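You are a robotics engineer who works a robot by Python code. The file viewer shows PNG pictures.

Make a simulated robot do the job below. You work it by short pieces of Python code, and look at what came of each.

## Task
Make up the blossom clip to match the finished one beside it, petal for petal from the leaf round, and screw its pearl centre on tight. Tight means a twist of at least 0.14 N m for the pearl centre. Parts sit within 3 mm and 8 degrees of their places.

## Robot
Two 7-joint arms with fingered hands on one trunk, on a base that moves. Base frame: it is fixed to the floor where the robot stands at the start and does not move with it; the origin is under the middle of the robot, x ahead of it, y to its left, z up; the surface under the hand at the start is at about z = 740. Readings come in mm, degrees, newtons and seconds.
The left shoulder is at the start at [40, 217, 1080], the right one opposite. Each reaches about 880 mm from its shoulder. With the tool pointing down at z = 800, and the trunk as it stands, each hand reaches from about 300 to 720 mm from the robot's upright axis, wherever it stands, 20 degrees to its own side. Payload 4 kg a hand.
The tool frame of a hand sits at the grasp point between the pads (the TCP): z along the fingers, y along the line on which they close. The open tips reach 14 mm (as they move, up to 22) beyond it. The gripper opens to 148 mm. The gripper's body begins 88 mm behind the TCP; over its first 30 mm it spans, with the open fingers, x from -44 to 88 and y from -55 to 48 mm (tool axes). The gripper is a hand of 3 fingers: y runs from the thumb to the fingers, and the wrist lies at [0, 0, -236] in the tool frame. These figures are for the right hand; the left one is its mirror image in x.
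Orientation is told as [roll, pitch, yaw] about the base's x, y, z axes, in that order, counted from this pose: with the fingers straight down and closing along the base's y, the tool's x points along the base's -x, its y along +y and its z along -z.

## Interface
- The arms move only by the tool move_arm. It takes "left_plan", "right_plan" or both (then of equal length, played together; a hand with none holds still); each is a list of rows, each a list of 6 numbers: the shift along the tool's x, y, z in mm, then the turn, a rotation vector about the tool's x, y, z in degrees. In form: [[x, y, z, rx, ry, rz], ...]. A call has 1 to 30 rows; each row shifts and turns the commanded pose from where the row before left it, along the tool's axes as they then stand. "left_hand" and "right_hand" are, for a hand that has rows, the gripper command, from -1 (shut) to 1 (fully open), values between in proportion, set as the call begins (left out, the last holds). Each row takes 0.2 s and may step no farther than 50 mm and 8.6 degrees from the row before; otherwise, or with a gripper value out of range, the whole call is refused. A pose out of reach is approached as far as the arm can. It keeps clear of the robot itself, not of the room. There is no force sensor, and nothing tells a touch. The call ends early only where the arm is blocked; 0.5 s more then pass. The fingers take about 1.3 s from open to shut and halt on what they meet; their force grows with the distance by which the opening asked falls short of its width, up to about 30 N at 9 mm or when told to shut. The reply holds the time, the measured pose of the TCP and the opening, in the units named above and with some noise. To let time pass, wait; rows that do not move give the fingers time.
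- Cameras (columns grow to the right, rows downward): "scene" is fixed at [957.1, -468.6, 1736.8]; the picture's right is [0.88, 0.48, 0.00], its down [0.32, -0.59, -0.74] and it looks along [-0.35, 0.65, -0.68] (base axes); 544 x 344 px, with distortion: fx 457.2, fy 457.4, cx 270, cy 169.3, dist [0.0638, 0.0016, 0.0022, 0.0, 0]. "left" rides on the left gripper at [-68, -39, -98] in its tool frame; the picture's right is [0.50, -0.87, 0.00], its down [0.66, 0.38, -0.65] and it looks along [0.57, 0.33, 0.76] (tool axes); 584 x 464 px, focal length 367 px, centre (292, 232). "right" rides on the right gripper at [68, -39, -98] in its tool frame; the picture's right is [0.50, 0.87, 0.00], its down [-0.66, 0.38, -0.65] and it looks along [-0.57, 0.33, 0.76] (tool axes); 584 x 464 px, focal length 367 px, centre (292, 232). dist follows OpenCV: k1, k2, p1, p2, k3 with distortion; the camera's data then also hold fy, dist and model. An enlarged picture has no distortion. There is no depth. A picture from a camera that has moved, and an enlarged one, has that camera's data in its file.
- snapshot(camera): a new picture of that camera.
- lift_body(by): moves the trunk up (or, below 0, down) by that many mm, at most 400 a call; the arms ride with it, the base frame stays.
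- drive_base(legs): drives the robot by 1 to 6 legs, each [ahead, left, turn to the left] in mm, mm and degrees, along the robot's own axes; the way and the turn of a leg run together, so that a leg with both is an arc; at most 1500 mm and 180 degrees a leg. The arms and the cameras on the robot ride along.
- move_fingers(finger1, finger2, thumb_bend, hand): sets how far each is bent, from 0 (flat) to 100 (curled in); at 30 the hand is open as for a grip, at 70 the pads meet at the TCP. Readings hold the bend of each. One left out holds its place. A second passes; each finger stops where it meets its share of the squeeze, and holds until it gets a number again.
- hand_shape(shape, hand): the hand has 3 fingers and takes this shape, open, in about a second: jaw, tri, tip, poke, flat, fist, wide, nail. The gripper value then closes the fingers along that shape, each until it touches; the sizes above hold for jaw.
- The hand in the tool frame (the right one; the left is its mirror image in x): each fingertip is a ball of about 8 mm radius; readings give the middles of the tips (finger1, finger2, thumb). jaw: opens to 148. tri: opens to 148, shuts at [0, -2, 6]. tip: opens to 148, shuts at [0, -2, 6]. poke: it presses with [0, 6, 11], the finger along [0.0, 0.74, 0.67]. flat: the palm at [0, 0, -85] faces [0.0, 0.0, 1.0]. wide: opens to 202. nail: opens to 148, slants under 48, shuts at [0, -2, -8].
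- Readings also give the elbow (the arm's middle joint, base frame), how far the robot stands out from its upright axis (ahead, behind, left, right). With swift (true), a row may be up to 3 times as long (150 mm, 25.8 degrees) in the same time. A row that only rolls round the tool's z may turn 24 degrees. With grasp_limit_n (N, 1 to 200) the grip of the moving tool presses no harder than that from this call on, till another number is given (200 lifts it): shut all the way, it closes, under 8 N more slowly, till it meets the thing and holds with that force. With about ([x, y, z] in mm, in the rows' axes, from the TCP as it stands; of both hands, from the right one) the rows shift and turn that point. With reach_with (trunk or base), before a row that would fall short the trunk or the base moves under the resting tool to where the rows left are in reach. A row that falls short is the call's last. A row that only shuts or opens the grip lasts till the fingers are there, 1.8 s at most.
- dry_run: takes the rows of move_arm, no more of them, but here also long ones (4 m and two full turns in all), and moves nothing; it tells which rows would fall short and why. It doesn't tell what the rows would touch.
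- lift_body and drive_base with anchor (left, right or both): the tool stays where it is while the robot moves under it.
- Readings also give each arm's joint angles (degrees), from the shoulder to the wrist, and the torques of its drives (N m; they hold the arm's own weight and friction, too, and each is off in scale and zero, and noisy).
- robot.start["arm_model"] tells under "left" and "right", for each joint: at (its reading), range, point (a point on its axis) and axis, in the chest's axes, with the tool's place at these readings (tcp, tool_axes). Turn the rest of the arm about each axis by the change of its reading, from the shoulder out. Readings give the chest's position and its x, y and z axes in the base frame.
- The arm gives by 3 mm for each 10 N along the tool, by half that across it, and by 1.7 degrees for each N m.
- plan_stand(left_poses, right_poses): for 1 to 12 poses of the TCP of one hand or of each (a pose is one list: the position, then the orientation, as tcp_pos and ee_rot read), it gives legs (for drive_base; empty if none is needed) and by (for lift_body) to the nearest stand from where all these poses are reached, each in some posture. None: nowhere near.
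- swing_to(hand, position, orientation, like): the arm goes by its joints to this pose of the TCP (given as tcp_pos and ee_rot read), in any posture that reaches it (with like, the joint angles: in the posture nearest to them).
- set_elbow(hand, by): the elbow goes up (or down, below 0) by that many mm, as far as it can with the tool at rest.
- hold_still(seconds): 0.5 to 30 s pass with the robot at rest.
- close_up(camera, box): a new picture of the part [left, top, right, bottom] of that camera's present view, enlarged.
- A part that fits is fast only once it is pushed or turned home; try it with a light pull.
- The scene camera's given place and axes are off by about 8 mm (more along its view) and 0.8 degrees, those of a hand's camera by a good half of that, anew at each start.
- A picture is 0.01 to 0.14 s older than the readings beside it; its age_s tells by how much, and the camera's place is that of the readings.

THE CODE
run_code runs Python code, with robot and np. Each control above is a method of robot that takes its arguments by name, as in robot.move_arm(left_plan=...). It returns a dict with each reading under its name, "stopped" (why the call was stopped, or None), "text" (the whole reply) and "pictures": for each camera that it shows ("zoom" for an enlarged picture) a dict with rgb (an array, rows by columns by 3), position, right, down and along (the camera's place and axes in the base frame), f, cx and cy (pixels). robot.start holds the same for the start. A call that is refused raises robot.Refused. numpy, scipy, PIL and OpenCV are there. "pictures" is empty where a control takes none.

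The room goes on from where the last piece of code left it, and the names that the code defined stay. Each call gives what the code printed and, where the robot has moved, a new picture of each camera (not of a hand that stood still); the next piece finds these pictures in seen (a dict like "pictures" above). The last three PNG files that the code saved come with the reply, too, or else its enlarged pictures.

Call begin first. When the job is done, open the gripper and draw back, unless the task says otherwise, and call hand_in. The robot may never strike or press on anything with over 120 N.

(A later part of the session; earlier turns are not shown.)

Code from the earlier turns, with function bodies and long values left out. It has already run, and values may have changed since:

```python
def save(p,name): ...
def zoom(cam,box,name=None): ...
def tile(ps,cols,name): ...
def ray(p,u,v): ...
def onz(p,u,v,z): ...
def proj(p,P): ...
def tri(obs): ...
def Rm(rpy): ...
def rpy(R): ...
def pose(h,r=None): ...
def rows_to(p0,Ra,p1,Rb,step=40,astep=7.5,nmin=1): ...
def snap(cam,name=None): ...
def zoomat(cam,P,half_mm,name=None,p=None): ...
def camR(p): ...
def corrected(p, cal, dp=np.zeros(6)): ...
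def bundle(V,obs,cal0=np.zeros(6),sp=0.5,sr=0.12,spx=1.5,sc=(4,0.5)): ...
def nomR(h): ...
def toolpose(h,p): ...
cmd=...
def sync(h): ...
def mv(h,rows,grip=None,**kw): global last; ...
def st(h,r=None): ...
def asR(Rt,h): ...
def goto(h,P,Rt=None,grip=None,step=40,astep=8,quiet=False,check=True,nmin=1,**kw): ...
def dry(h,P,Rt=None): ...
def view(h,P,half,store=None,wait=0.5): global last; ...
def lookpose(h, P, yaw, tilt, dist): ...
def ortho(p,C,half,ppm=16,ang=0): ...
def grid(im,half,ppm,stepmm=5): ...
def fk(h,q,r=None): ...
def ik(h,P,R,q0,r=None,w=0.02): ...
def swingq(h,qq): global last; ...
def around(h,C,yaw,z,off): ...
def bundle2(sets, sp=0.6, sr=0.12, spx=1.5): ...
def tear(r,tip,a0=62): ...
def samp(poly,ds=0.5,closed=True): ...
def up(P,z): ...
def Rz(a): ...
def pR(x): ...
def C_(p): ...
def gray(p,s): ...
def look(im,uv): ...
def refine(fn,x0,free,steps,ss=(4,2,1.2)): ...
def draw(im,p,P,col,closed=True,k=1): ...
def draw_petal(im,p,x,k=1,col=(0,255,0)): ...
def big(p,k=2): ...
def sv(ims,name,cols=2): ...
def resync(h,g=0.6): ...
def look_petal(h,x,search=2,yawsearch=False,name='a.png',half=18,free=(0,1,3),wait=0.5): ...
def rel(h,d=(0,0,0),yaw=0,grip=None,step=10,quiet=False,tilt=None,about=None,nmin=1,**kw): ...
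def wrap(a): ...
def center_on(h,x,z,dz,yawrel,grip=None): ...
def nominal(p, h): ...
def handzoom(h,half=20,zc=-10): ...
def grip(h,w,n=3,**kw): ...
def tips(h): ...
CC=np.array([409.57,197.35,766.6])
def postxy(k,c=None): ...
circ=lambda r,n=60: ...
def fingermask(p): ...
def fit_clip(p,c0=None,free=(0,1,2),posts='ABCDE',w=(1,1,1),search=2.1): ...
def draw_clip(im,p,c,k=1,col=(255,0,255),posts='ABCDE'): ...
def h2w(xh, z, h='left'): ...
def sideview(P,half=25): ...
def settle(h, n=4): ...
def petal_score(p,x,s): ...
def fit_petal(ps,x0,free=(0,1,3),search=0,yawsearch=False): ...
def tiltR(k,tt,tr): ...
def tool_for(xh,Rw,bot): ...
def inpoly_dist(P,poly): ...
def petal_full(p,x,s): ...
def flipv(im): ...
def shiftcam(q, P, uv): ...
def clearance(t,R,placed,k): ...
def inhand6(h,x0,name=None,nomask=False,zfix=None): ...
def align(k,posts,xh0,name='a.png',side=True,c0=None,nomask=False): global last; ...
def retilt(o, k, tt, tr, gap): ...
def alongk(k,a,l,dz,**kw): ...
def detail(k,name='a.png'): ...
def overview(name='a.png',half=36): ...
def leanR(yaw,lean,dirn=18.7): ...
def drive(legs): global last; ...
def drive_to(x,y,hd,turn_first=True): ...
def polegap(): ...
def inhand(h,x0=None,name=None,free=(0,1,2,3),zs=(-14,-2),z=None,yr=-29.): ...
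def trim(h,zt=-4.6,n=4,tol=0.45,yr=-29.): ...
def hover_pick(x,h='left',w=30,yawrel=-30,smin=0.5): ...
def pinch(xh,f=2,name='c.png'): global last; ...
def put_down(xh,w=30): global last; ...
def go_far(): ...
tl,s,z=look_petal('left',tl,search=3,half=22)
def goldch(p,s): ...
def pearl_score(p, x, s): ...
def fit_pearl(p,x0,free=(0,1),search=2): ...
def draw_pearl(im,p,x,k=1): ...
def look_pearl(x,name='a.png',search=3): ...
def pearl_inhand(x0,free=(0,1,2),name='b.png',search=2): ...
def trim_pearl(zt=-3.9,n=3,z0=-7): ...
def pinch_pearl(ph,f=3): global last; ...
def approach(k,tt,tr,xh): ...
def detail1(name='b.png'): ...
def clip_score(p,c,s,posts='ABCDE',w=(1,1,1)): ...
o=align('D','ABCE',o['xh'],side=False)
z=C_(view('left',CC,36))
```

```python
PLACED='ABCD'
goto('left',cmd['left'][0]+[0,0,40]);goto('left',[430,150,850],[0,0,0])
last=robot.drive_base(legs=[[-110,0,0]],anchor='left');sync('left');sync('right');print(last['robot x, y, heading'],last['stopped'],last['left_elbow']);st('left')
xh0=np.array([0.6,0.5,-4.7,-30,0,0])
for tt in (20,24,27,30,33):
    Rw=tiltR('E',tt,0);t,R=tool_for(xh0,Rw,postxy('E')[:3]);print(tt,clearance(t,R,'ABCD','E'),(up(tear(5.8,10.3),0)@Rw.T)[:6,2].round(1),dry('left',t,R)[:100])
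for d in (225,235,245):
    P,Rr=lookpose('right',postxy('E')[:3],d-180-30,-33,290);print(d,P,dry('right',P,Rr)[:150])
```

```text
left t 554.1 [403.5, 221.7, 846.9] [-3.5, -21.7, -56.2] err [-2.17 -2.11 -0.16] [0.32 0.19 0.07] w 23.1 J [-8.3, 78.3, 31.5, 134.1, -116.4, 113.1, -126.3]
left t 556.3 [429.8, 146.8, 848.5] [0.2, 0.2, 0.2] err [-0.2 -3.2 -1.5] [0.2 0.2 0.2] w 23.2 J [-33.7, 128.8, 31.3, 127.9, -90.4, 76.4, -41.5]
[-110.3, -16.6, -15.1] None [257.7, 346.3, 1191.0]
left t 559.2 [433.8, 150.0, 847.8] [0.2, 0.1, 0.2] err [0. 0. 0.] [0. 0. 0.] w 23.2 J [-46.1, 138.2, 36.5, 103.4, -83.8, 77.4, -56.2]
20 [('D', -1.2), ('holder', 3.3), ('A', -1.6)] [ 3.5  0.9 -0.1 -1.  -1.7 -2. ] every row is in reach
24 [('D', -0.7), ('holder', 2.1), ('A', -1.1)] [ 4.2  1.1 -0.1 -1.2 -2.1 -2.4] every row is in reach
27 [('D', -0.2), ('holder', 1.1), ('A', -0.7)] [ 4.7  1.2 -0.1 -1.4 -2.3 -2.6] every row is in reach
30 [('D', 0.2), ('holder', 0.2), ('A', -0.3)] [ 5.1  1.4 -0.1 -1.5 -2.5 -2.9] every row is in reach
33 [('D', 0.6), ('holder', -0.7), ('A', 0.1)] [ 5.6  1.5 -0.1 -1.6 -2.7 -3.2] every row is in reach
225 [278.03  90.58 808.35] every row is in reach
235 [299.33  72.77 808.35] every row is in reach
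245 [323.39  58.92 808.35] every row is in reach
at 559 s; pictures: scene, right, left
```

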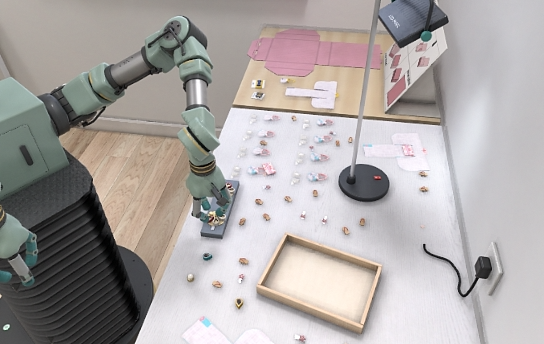

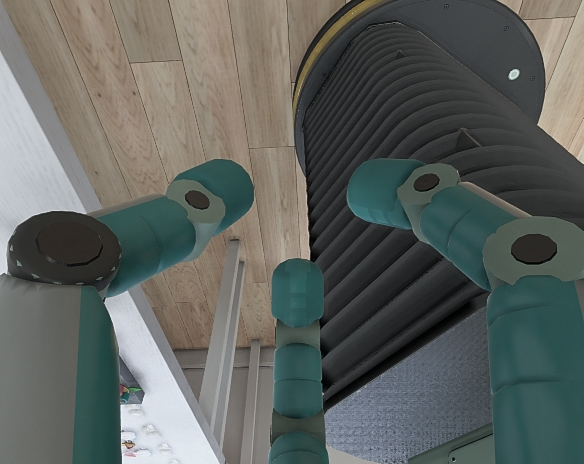

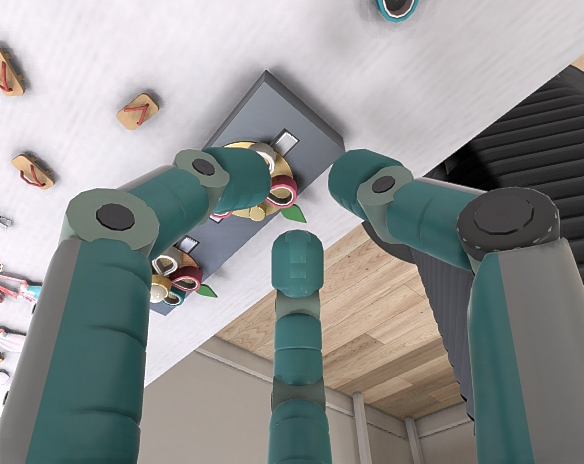

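```python
goto('left',[452,85,840],[0,0,61])
tl=hover_pick(tl,w=28);xh=trim('left',zt=-4.9);xh=pinch(xh)
rel('left',[0,0,70],step=12)
xh,z=inhand6('left',xh,zfix=-5.0,name='b.png',nomask=True);ZF=-5.0
t,R=tool_for(xh,tiltR('E',26,0),postxy('E')[:3]);print(clearance(t,R,'ABCD','E'))
```

```text
left t 561.3 [450.0, 85.6, 840.1] [0.0, -0.2, 61.2] err [-2.   0.6  0.1] [ 0.18 -0.1   0.2 ] w 23.2 J [-52.7, 146.5, 42.0, 97.2, -81.4, 76.1, 8.6]
left t 562.6 [451.1, 85.3, 799.1] [-0.1, -0.1, 61.2] err [-0.56  0.85 -1.2 ] [ 0.04 -0.14  0.16] w 29.4 J [-56.8, 146.6, 40.8, 98.3, -83.1, 70.5, 12.5]
petal [451.77  86.46 750.3   30.93] score 1.3 rel [  0.6    1.32 -48.2 ] tool [451.17  85.14 798.5 ] in tool [-1.49  0.2  48.19] yaw rel -30.25
left t 564.2 [451.5, 83.9, 774.3] [0.0, 0.0, 60.7] err [-0.76 -1.86  0.2 ] [-0.   -0.   -0.08] w 29.4 J [-60.1, 146.4, 41.5, 97.9, -85.2, 68.6, 13.9]
petal [451.    86.7  750.3   30.97] score 1.2 rel [ -0.93   1.81 -23.54] tool [451.93  84.89 773.84] in tool [-1.17  1.76 23.53] yaw rel -29.73
left t 565.5 [453.3, 86.8, 760.3] [-0.1, 0.0, 61.2] err [ 1.97 -0.78  0.24] [-0.05 -0.09  0.15] w 29.4 J [-61.6, 146.3, 40.9, 98.0, -85.8, 66.9, 15.2]
in hand [  0.46  -0.05  -7.48 -30.26] 1.42 w 29.4
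in hand [  0.32  -0.38  -5.25 -30.24] 1.42 w 29.4
tips r [16.09 14.31 14.11] z [5.9 5.1 6.1] w 15.0 bend [66.0, 66.0, 66.0]
in hand [  1.9    1.3   -5.   -34.75] 1.12 w 15.0
in hand [  2.05   1.22  -4.79 -34.81] 1.07 w 15.0
in hand [  0.6    2.08  -6.44 -34.08] 1.01 w 15.7
tips r [14.89 15.83 14.11] z [5.6 5.6 6.1] w 15.7 bend [66.0, 66.0, 66.0]
left t 573.7 [454.4, 87.8, 836.5] [0.0, 0.0, 61.1] err [3.05 0.1  3.63] [-0.   -0.    0.05] w 14.5 J [-52.8, 146.5, 41.0, 96.8, -80.8, 75.1, 7.9]
in hand [  2.1    1.44  -5.   -36.48  -1.62   4.33] 1.7 w 14.5
[('D', 1.6), ('holder', 0.7), ('A', -1.4)]
at 574 s; pictures: scene, left, a.png, c.png, b.png
```

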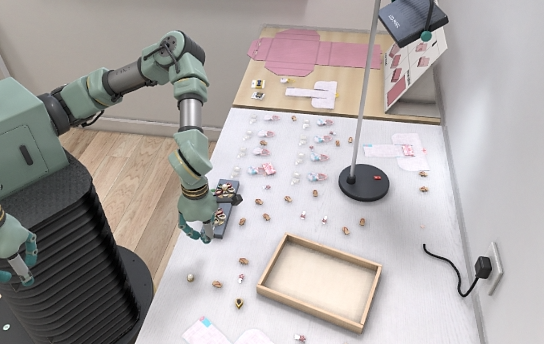

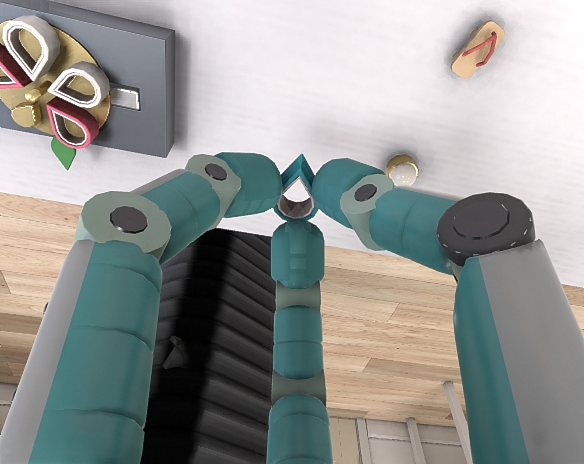

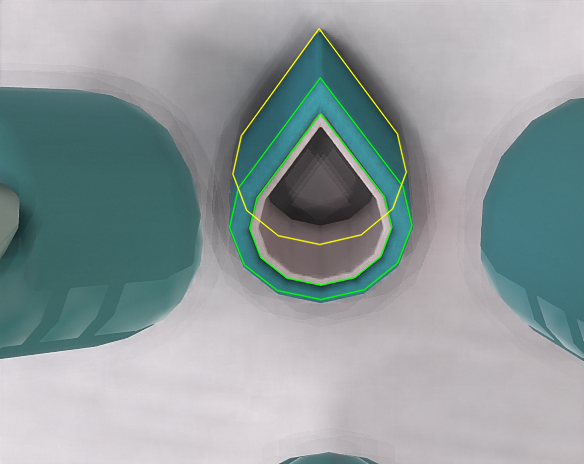

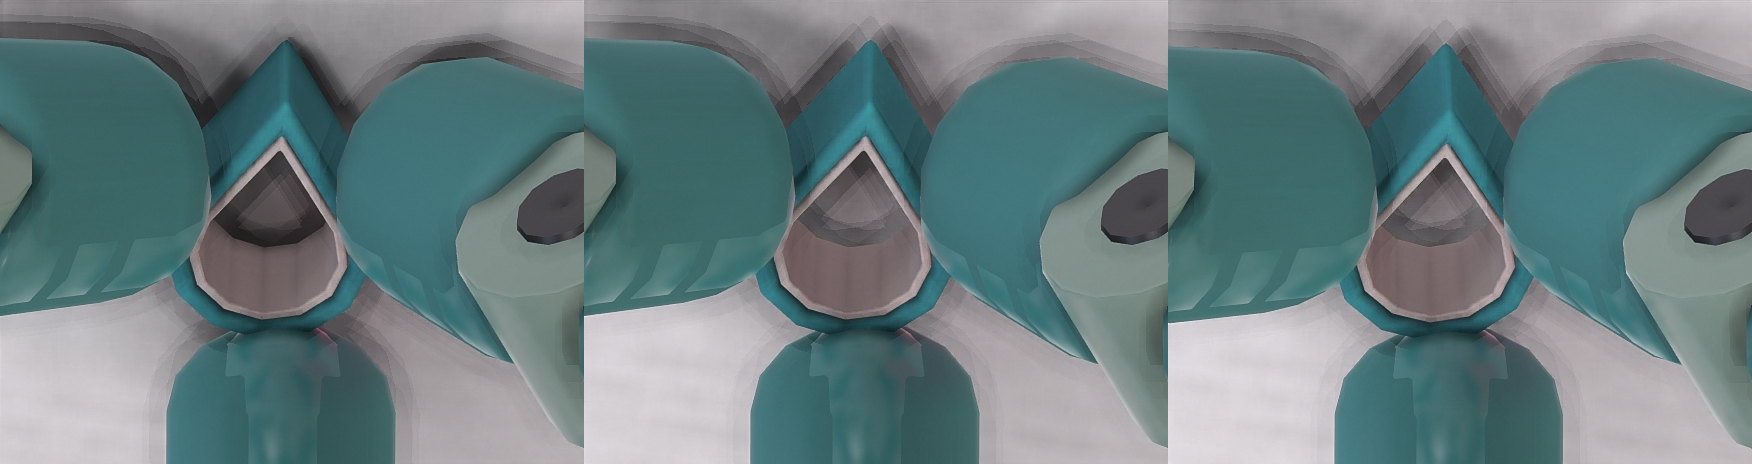

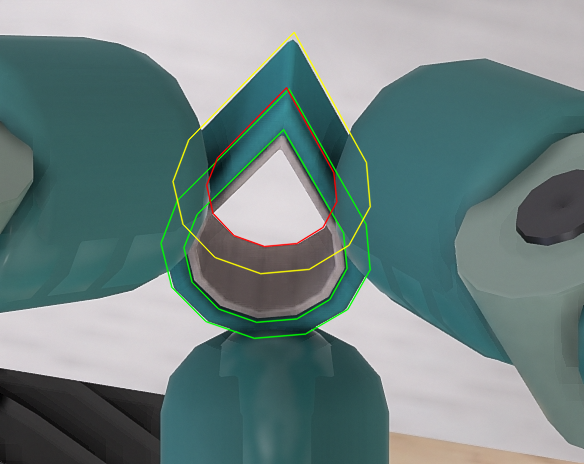

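```python
goto('left',[452,86,772],None,step=12);xh,z=inhand('left',xh)
tl=put_down(xh,w=27);tl,s,z=look_petal('left',tl,search=3,half=22,yawsearch=True)
center_on('left',tl,z,20,-30);tl,s,z=look_petal('left',tl,search=2.4,half=22)
center_on('left',tl,z,9,-30);xh=trim('left',zt=-4.4,tol=0.35,n=5);xh=pinch(xh)
```

```text
left t 575.5 [453.5, 84.8, 774.2] [0.0, 0.0, 61.1] err [ 1.5 -1.2  2.2] [-0.   -0.    0.05] w 13.6 J [-59.8, 146.7, 40.4, 97.7, -84.2, 67.8, 13.9]
in hand [  2.11   1.22  -5.06 -35.53] 0.9 w 13.6
left t 578.5 [453.0, 85.1, 756.8] [-0.2, 0.0, 61.0] err [ 1.   -0.9   3.94] [-0.1  -0.17 -0.05] w 15.2 J [-62.1, 146.4, 41.1, 97.9, -86.2, 66.5, 15.7]
tips r [17.8  20.49 19.7 ] z [5.  4.9 4.7] w 26.2 bend [64.0, 63.0, 63.0]
in hand [  0.1    2.99  -7.28 -33.1 ] 0.39 w 26.2
petal [449.74  86.22 750.3   27.07] score 1.25 rel [ -2.51   0.98 -28.75] tool [452.25  85.24 779.05] in tool [ 0.29  2.66 28.75] yaw rel -34.13
left t 583.2 [450.5, 87.3, 770.1] [0.1, 0.1, 56.9] err [1.01 0.32 0.98] [-0.03  0.14 -0.02] w 28.3 J [-60.2, 146.2, 40.8, 98.5, -85.1, 67.8, 10.4]
petal [450.83  86.34 750.3   26.87] score 1.06 rel [ -0.26  -0.27 -19.84] tool [451.09  86.61 770.14] in tool [ 0.28  0.05 19.84] yaw rel -29.9
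left t 584.4 [450.0, 85.6, 757.5] [0.1, 0.1, 56.9] err [ 0.77 -1.12 -0.78] [-0.03  0.14 -0.12] w 28.3 J [-61.4, 146.4, 40.5, 98.4, -85.6, 66.4, 11.4]
in hand [  1.37  -0.88  -5.23 -29.98] 1.42 w 28.3
in hand [  1.45  -0.93  -5.5  -29.95] 1.42 w 28.3
in hand [  0.46   0.42  -4.23 -29.97] 1.42 w 28.3
tips r [13.72 14.95 16.71] z [5.7 6.  6.2] w 15.3 bend [67.0, 66.0, 65.0]
in hand [  0.56  -0.67  -4.33 -29.34] 1.3 w 15.3
in hand [  0.68  -0.75  -4.21 -29.25] 1.2 w 15.3
in hand [  0.78  -0.51  -4.31 -29.5 ] 1.24 w 16.0
tips r [14.27 14.95 16.33] z [6.3 6.  6.6] w 16.0 bend [66.0, 66.0, 65.0]
at 591 s; pictures: scene, left, a.png, b.png, c.png
```

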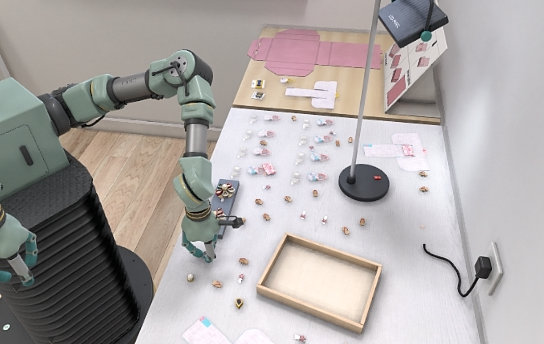

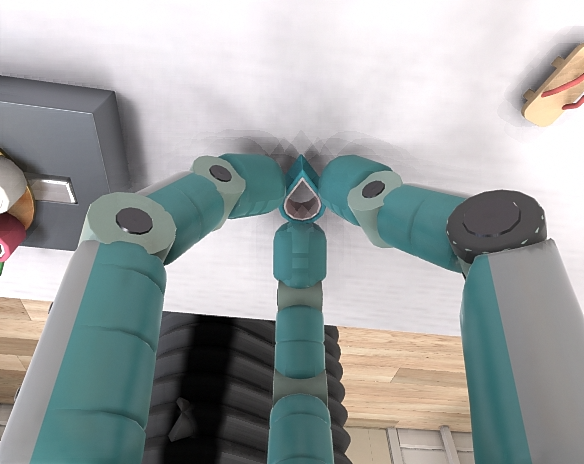

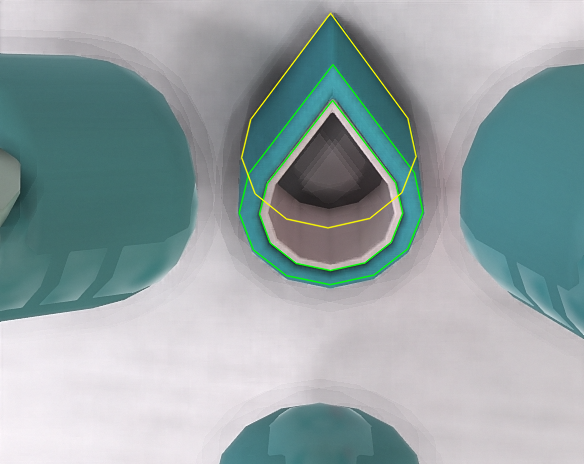

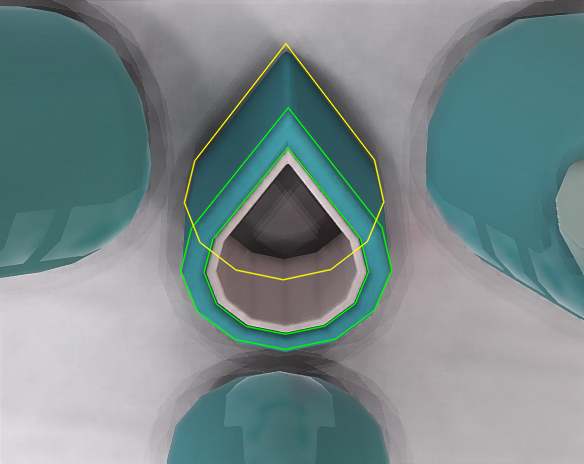

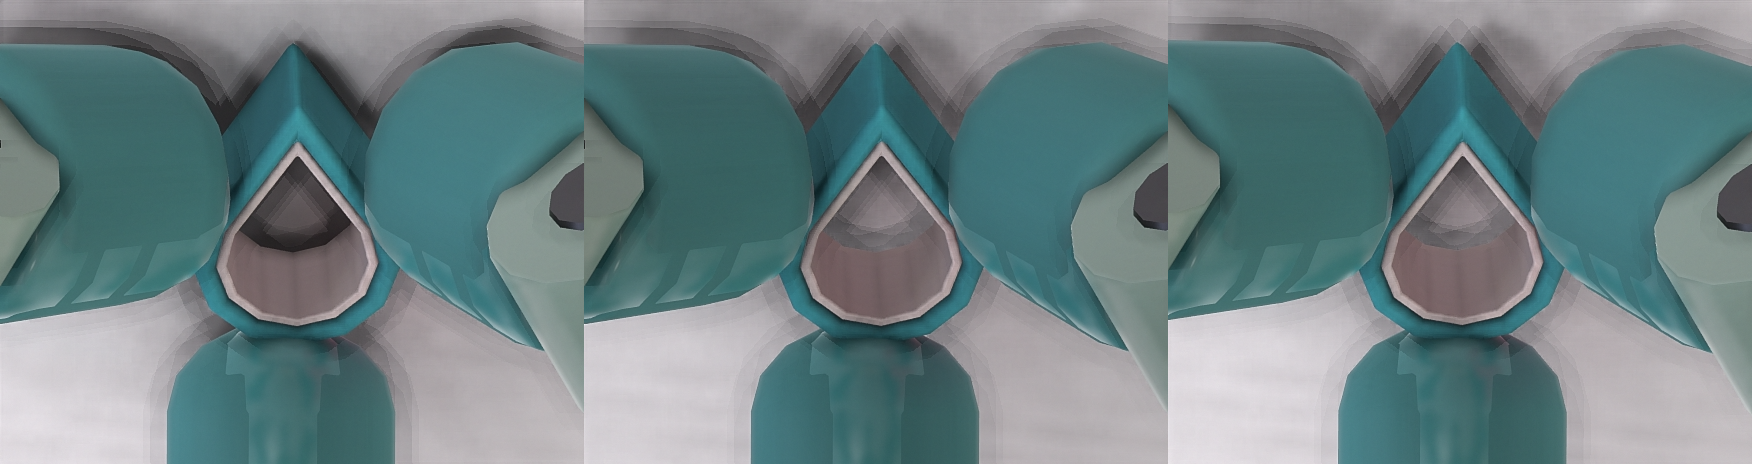

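```python
rel('left',[0,0,70],step=12)
xh,z=inhand6('left',xh,zfix=-4.4,name='b.png',nomask=True);ZF=-4.4
t,R=tool_for(xh,tiltR('E',28,0),postxy('E')[:3]);print(clearance(t,R,'ABCD','E'))
approach('E',28,0,xh)
P,Rr=lookpose('right',postxy('E')[:3],228-180-30,-33,300)
goto('right',P+[-10,-70,50],Rr,-0.3);goto('right',P,Rr,step=15)
o=align('E','ABCD',xh,nomask=True)
```

```text
left t 592.9 [451.9, 86.4, 833.4] [0.0, 0.1, 56.9] err [ 0.88 -1.01  1.76] [-0.08  0.05 -0.12] w 16.0 J [-53.5, 146.0, 41.9, 97.2, -81.8, 75.4, 4.4]
in hand [  0.7   -0.48  -4.4  -29.68   1.88   0.95] 1.91 w 16.0
[('D', -0.5), ('holder', -0.1), ('A', 0.0)]
left t 595.5 [382.8, 207.5, 823.6] [-16.4, -24.9, 15.7] err [-0.35  1.65 -0.49] [0.28 0.17 0.22] w 16.3 J [-24.4, 113.3, 15.1, 139.4, -130.1, 60.3, -7.2]
left t 596.6 [383.7, 206.5, 804.3] [-17.1, -24.8, 15.8] err [0.55 0.65 3.21] [-0.36  0.09  0.03] w 16.3 J [-29.4, 112.5, 16.0, 139.6, -135.6, 59.2, -3.5]
left t 597.6 [382.5, 205.1, 787.3] [-17.1, -24.8, 15.8] err [-0.65 -0.75 -1.79] [-0.36  0.09  0.03] w 16.2 J [-32.9, 112.1, 16.4, 139.7, -139.4, 58.8, -1.3]
right t 599.8 [265.4, 9.3, 863.2] [18.2, -28.4, 13.4] err [-2.27  1.58  2.05] [ 0.24 -0.21  0.04] w 51.5 J [82.1, 7.3, -71.2, 128.8, -147.7, 108.8, 138.4]
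right t 601.5 [277.0, 79.9, 811.5] [18.1, -28.1, 13.4] err [-0.67  2.18  0.35] [ 0.09  0.06 -0.  ] w 51.5 J [77.4, -2.8, -79.0, 119.4, -156.2, 105.3, 140.6]
in hand [  0.86  -0.25  -4.4  -28.78   2.61   0.77] 1.79 w 16.2
clip [408.67 197.9  770.19  18.5 ] 2.3 | post - petal bottom [-0.04  0.21 -5.76] (along tip, left) [-0.1   0.18] yaw -1.45 tilt(tr,-tt) [  0.49 -27.76]
at 602 s; pictures: scene, right, left, b.png, a.png
```

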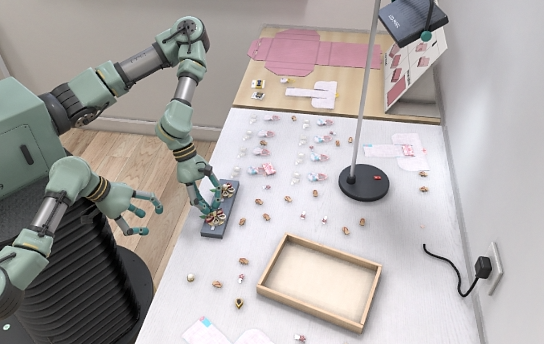

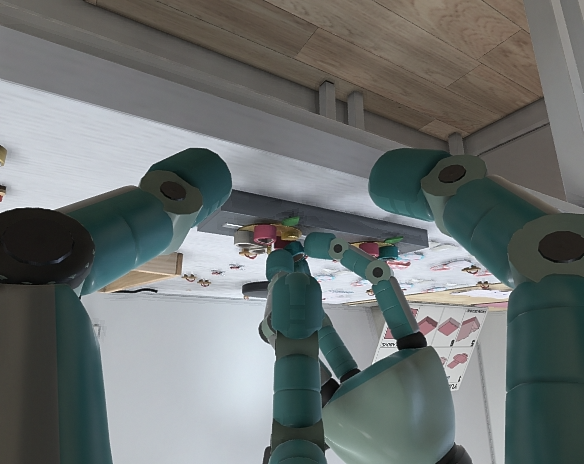

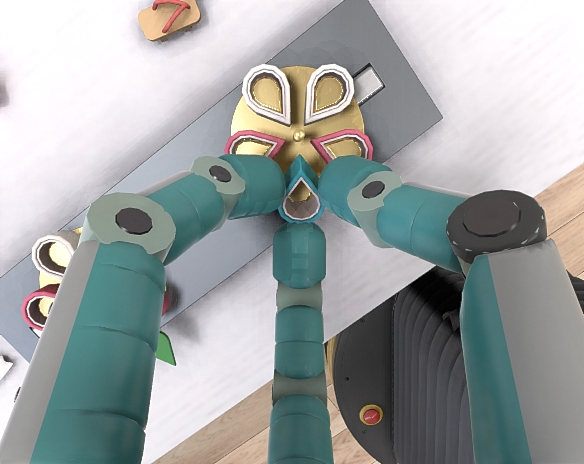

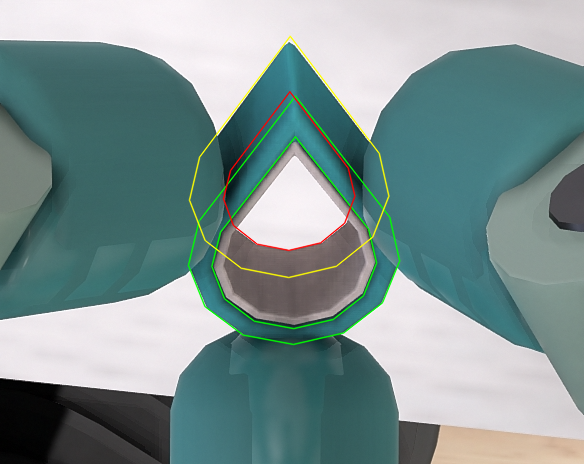

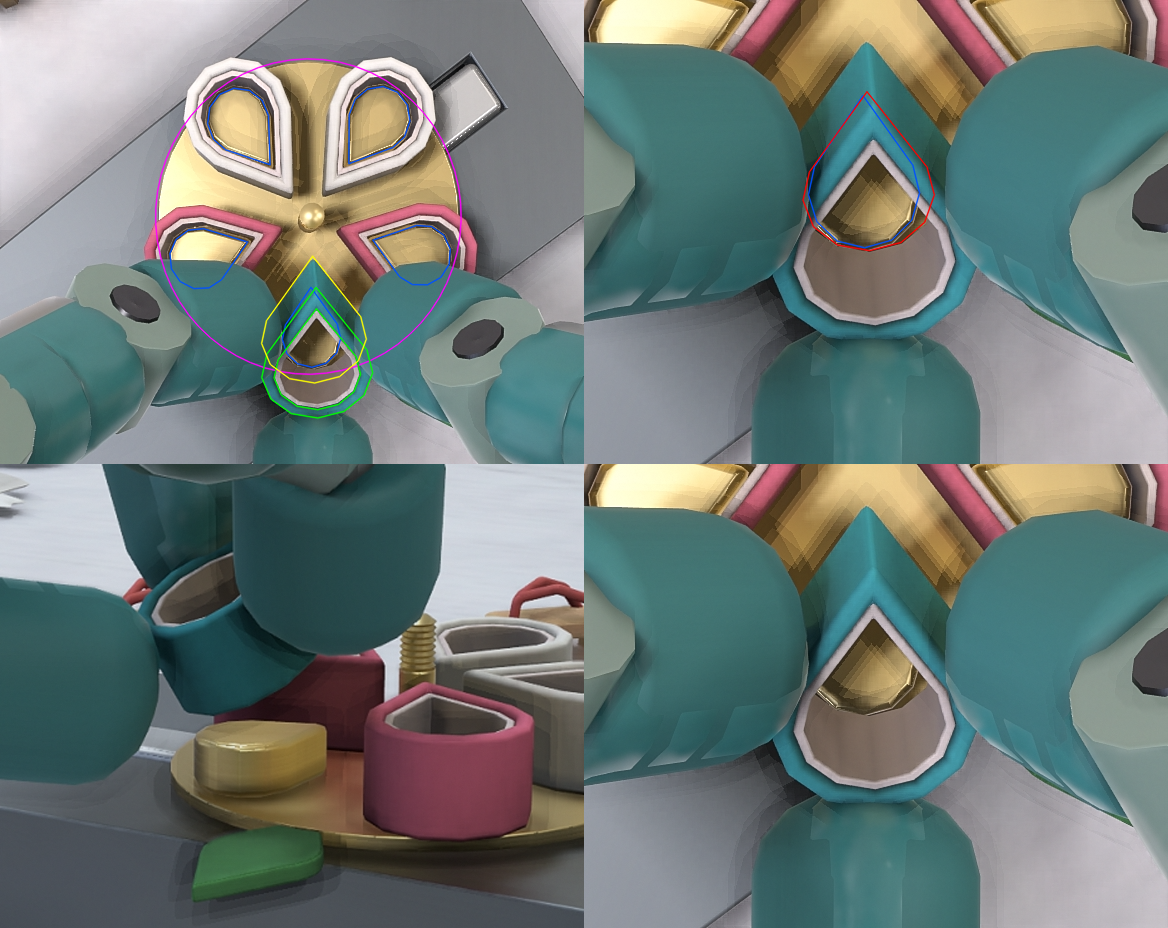

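```python
alongk('E',-1.2,0.3,-2.5,yaw=-1.2,step=1.0,about=[0,0,15])
last=robot.hold_still(seconds=0.5);detail('E');tips('left')
```

```text
left t 602.9 [380.9, 206.5, 786.6] [-17.0, -25.3, 14.6] err [-1.25 -0.14  0.01] [-0.14 -0.36  0.07] w 16.2 J [-32.5, 111.6, 15.8, 139.8, -139.8, 58.3, -2.5]
tips r [14.27 14.14 16.33] z [6.3 6.3 6.6] w 16.2 bend [66.0, 66.0, 65.0]
at 603 s; pictures: scene, a.png
```

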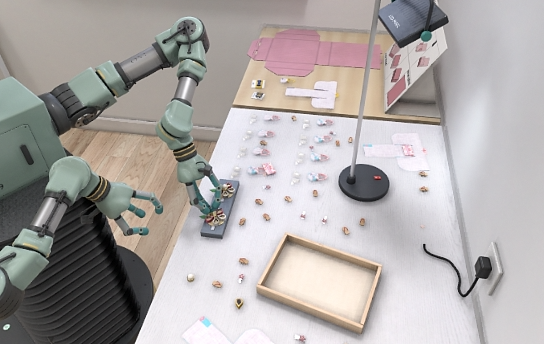

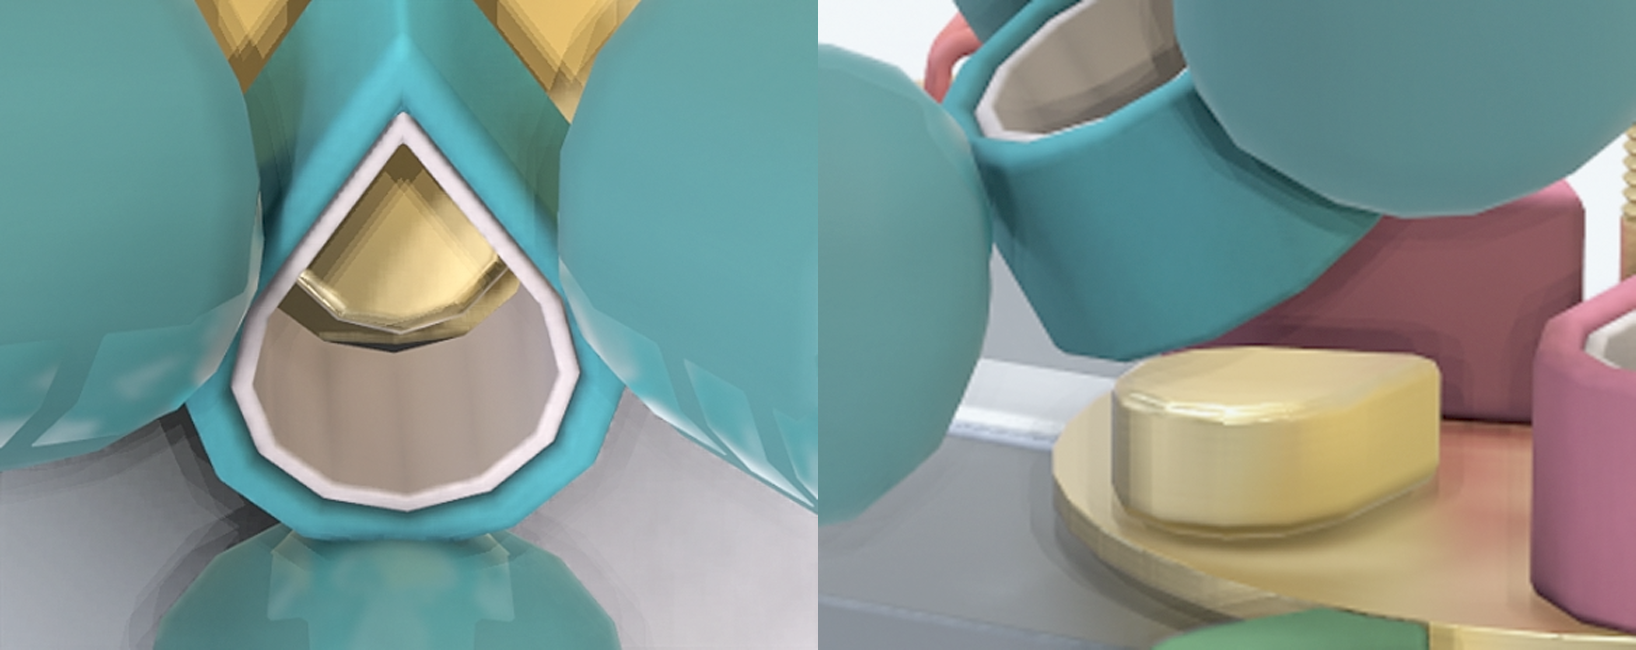

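```python
alongk('E',-0.4,0,-3.5,step=0.9)
last=robot.hold_still(seconds=0.5);detail('E');tips('left')
```

```text
left t 604.5 [380.8, 208.0, 784.0] [-17.0, -25.3, 14.7] err [-0.97  1.24  0.91] [-0.14 -0.36  0.17] w 16.2 J [-33.6, 111.6, 16.1, 139.8, -140.8, 58.2, -1.8]
tips r [14.27 14.14 16.33] z [6.3 6.3 6.6] w 16.2 bend [66.0, 66.0, 65.0]
at 605 s; pictures: scene, left, a.png
```

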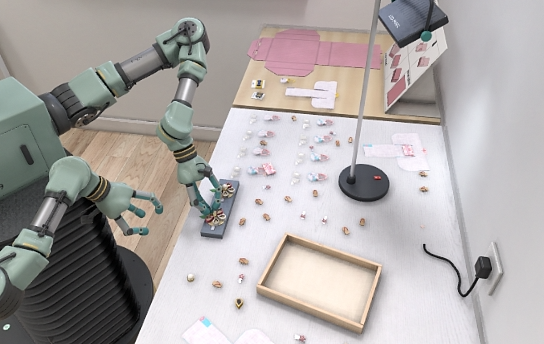

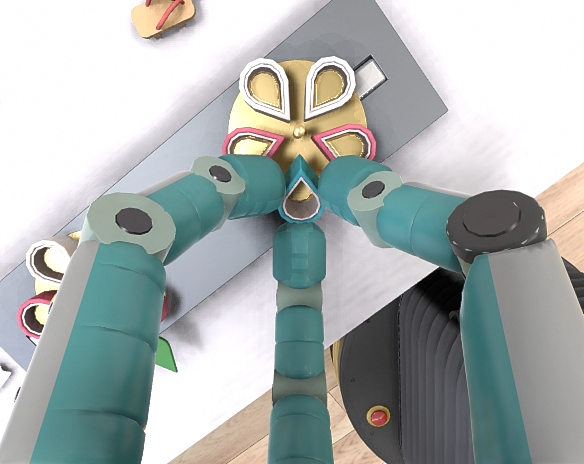

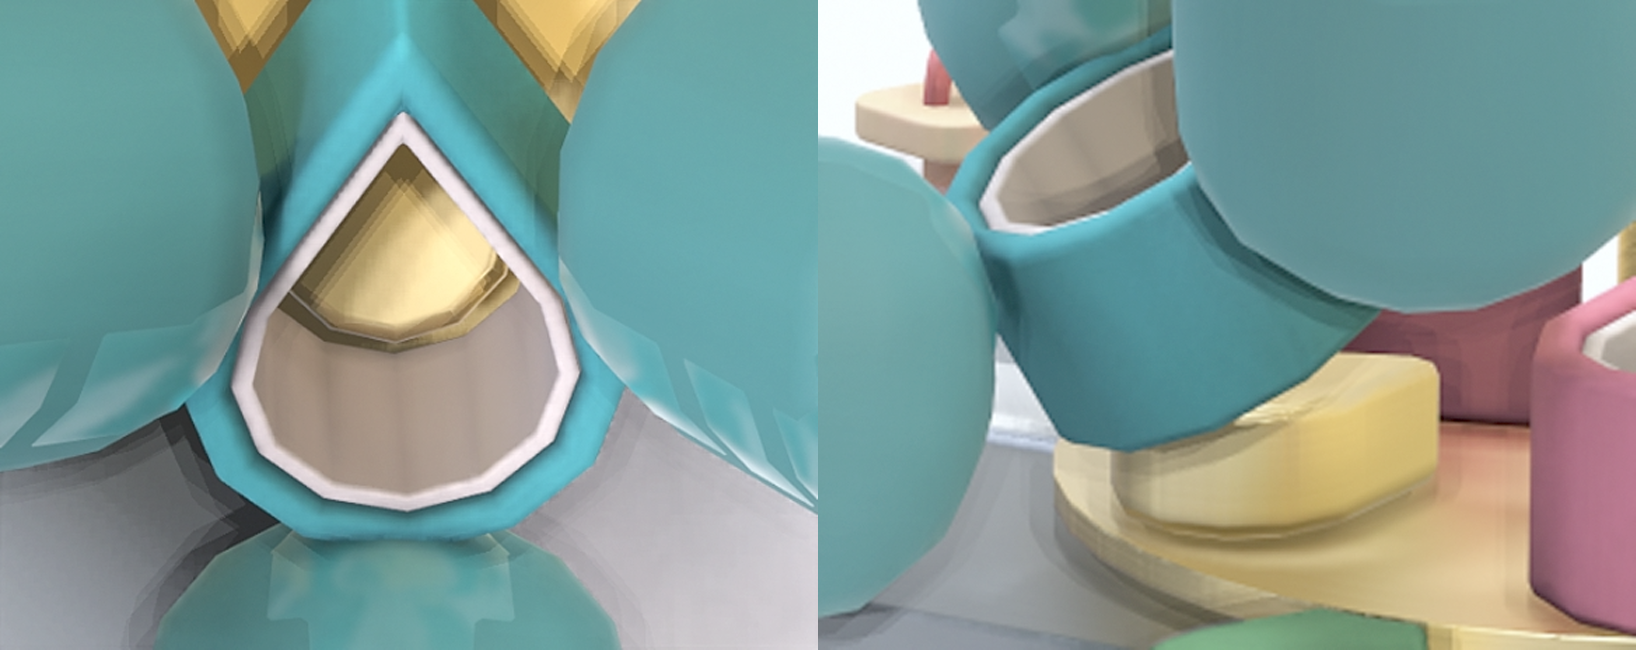

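```python
alongk('E',0,0.2,-1.6,step=0.8);alongk('E',0.6,0,0)
last=robot.hold_still(seconds=0.5);detail('E');tips('left')
```

```text
left t 606.5 [381.9, 206.7, 780.2] [-16.9, -25.2, 14.6] err [ 0.07 -0.25 -1.29] [-0.08 -0.24  0.11] w 16.2 J [-34.3, 111.6, 16.2, 139.6, -141.2, 57.9, -1.5]
left t 607.0 [382.7, 206.2, 780.9] [-16.9, -25.2, 14.6] err [ 0.3  -0.57 -0.59] [-0.08 -0.24  0.11] w 16.2 J [-34.6, 111.9, 16.5, 139.5, -141.2, 57.9, -1.3]
tips r [14.27 15.21 16.1 ] z [6.3 5.7 4.9] w 16.2 bend [66.0, 66.0, 65.0]
at 608 s; pictures: scene, a.png
```

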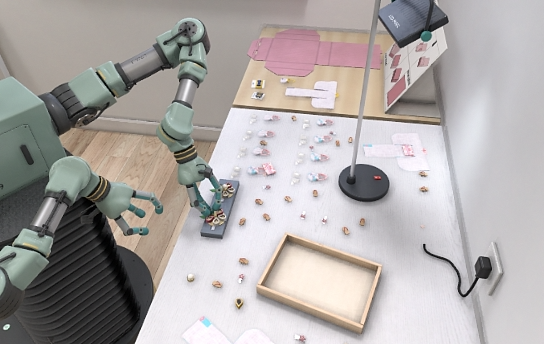

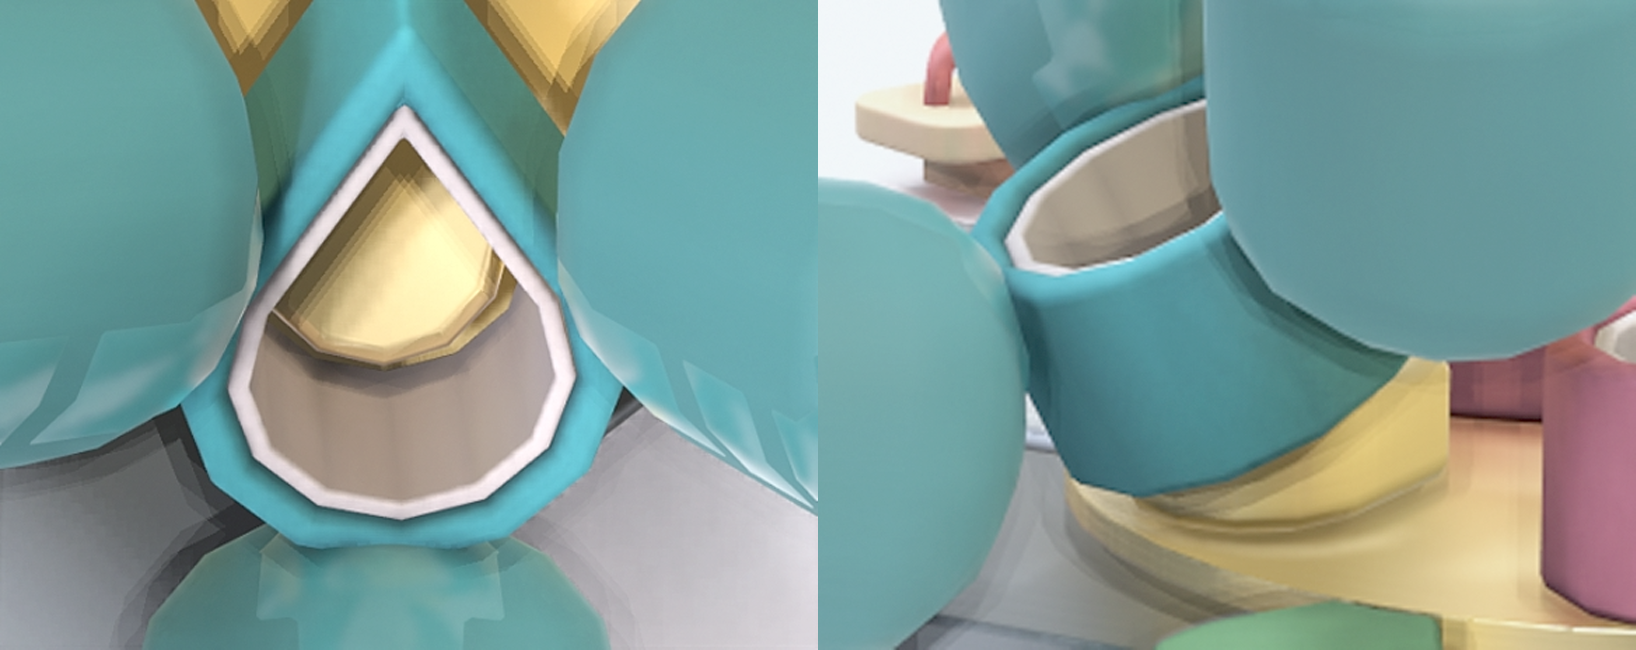

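```python
alongk('E',0.2,0.7,0.2)
last=robot.hold_still(seconds=0.5);detail('E','c.png')
grip('left',22,n=6);tips('left');detail('E','b.png')
rel('left',[0,0,25],step=4);z=overview()
```

```text
left t 607.9 [383.8, 206.3, 780.8] [-17.0, -25.3, 14.6] err [ 0.99 -1.08 -0.89] [-0.14 -0.36  0.07] w 16.2 J [-34.1, 111.7, 16.2, 139.5, -141.0, 57.9, -1.7]
tips r [20.13 18.36 19.41] z [6.2 7.  6.7] w 21.8 bend [64.0, 64.0, 64.0]
left t 612.1 [382.6, 206.5, 805.9] [-17.0, -25.3, 14.6] err [-0.21 -0.88 -0.79] [-0.14 -0.36  0.07] w 21.8 J [-28.0, 112.2, 15.1, 139.7, -134.8, 58.8, -5.5]
at 613 s; pictures: scene, left, c.png, b.png, a.png
```

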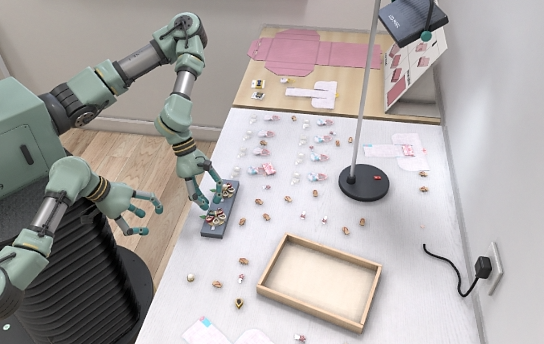

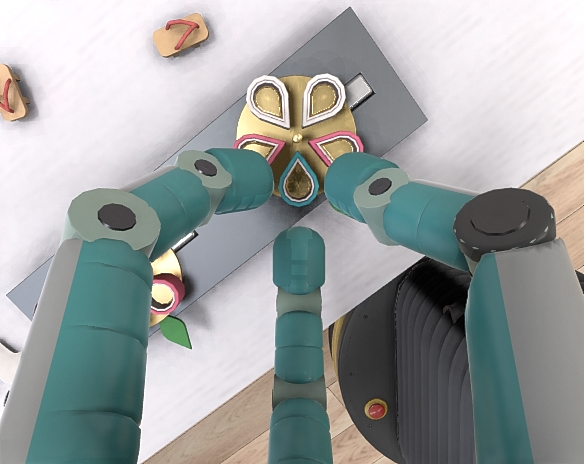

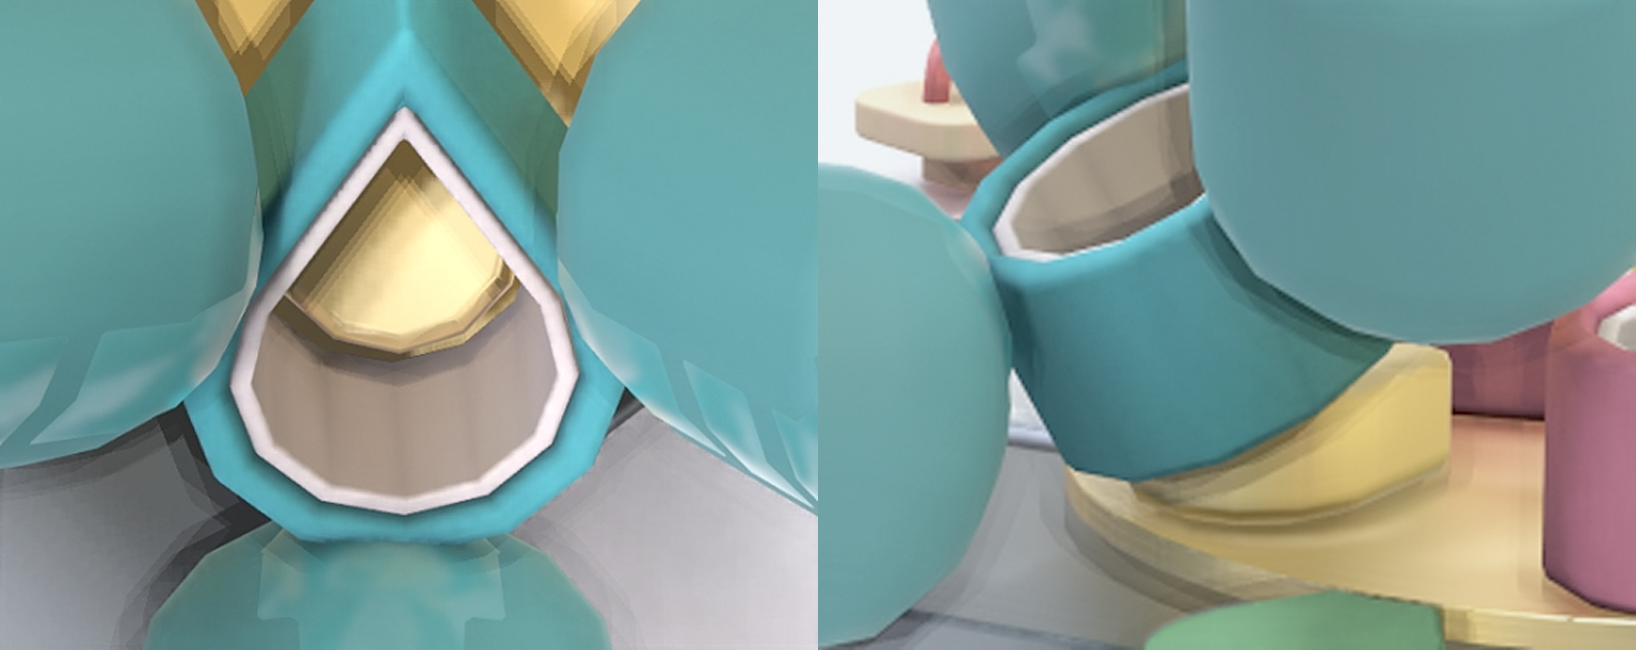

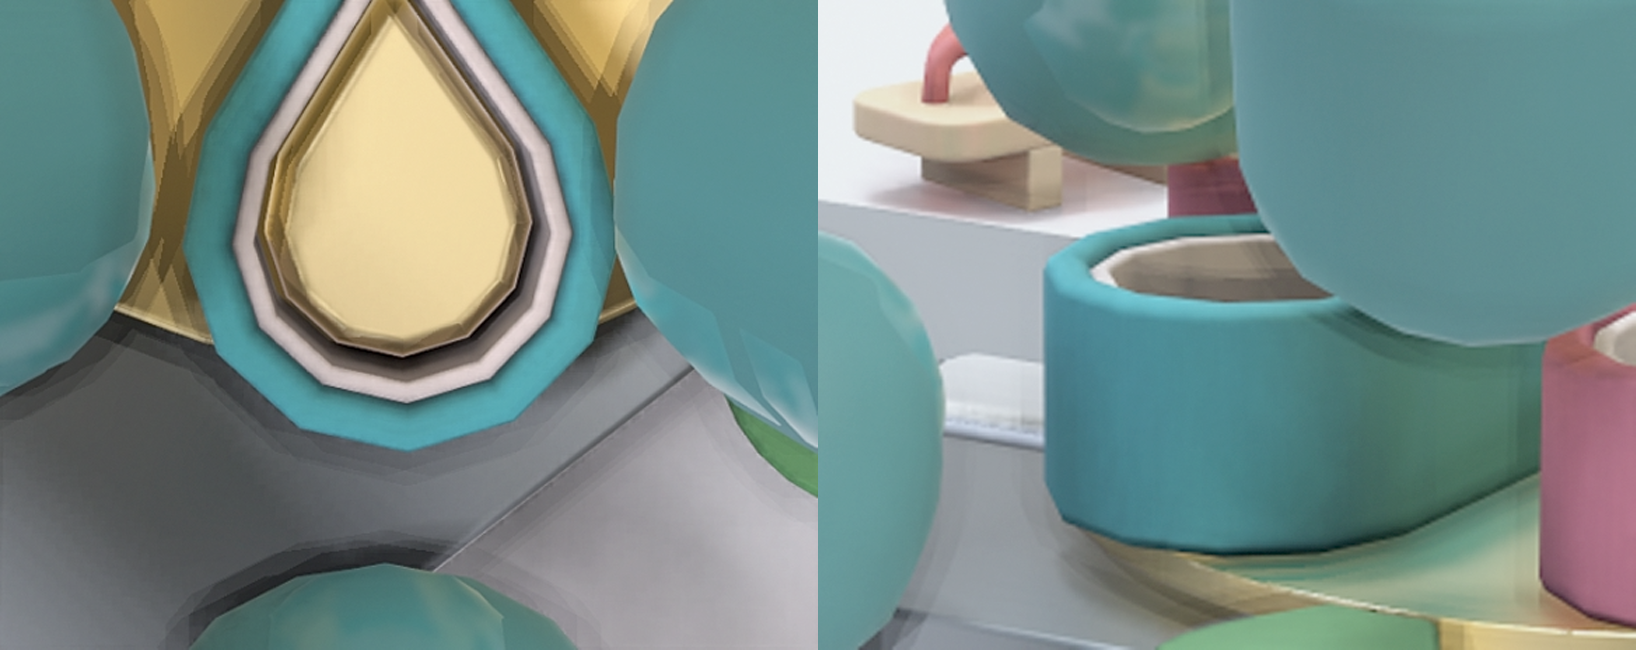

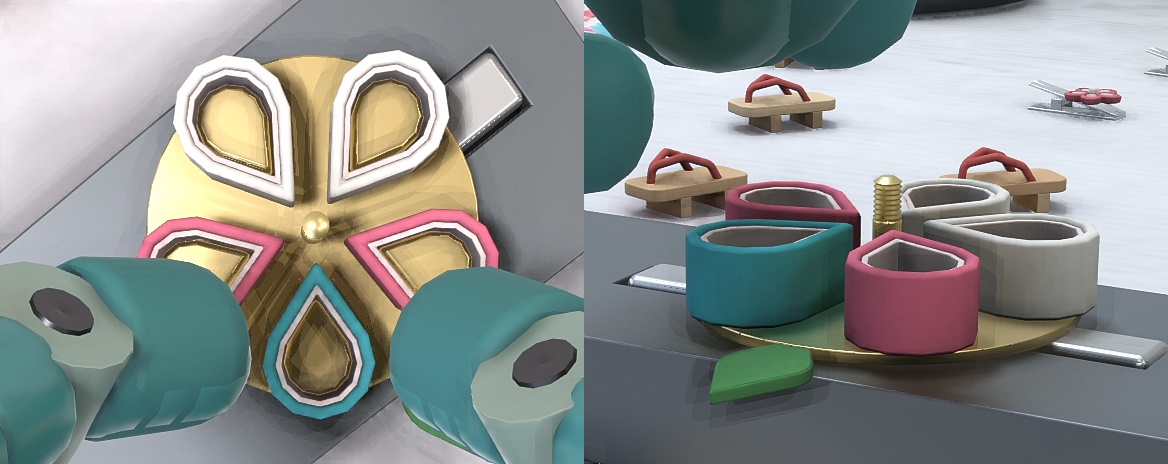

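```python
PLACED='ABCDE'
goto('right',cmd['right'][0]+[-20,-70,50]);goto('right',[260,-200,900],[0,0,60])
goto('left',cmd['left'][0]+[0,0,40]);goto('left',[440,170,860],[0,0,60],-0.5)
last=robot.drive_base(legs=[[40,-110,0]],anchor='left');sync('left');sync('right');print(last['robot x, y, heading'],last['stopped'],last['left_elbow']);st('left')
goto('left',[453,16,830],[0,0,90],grip=28/74-1,grasp_limit_n=200);resync('left');goto('left',[453,16,778],step=15)
pl,z=look_pearl(np.array([453.5,15.7,750.6]),search=4)
for d in (225,240,255,270):
    P,Rr=lookpose('right',CC+[0,0,10],d-180-30,-35,300);print(d,P,dry('right',P,Rr)[:150])
```

```text
right t 613.6 [258.4, 11.1, 862.6] [18.2, -28.1, 13.4] err [0.73 3.38 1.45] [0.17 0.08 0.04] w 51.5 J [81.9, 6.7, -71.3, 130.1, -148.6, 110.1, 139.3]
right t 615.4 [259.1, -199.9, 897.2] [0.4, -0.2, 60.0] err [-0.9  0.1 -2.8] [0.37 0.25 0.  ] w 51.5 J [103.7, 27.3, -82.9, 114.6, -113.5, 119.0, 63.6]
left t 616.0 [381.5, 205.7, 845.1] [-17.0, -25.3, 14.7] err [-1.31 -1.68 -1.59] [-0.14 -0.36  0.17] w 21.8 J [-19.1, 113.6, 14.1, 139.1, -124.6, 60.4, -11.8]
left t 618.2 [438.9, 169.7, 859.1] [0.0, -0.1, 60.0] err [-1.1 -0.3 -0.9] [ 0.09 -0.05  0.  ] w 37.1 J [-42.9, 137.7, 32.6, 102.0, -81.5, 77.2, -1.0]
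[-100.0, -128.2, -15.2] None [206.5, 314.0, 1178.8]
left t 621.2 [439.4, 171.5, 858.7] [-0.2, -0.2, 59.9] err [0. 0. 0.] [0. 0. 0.] w 37.1 J [-32.2, 125.1, 21.1, 101.2, -87.1, 82.9, -16.0]
left t 622.4 [455.4, 15.3, 826.5] [-0.1, -0.1, 90.2] err [ 2.4 -0.7 -3.5] [ 0.1 -0.1  0.2] w 27.4 J [-49.0, 142.6, 34.6, 100.8, -80.0, 71.6, 35.2]
left t 623.9 [452.2, 15.7, 780.6] [-0.1, 0.1, 90.1] err [-0.8 -0.3  2.6] [-0.16 -0.04 -0.02] w 27.6 J [-53.8, 142.5, 33.5, 102.5, -82.5, 64.8, 40.4]
pearl [452.16  15.89 750.6 ] 0.78 rel [  0.77  -0.28 -29.47]
225 [289.29  76.76 815.23] every row is in reach
240 [324.6   49.74 815.23] every row is in reach
255 [365.71  32.77 815.23] every row is in reach
270 [409.8   27.03 815.23] every row is in reach
at 624 s; pictures: scene, right, left, a.png
```

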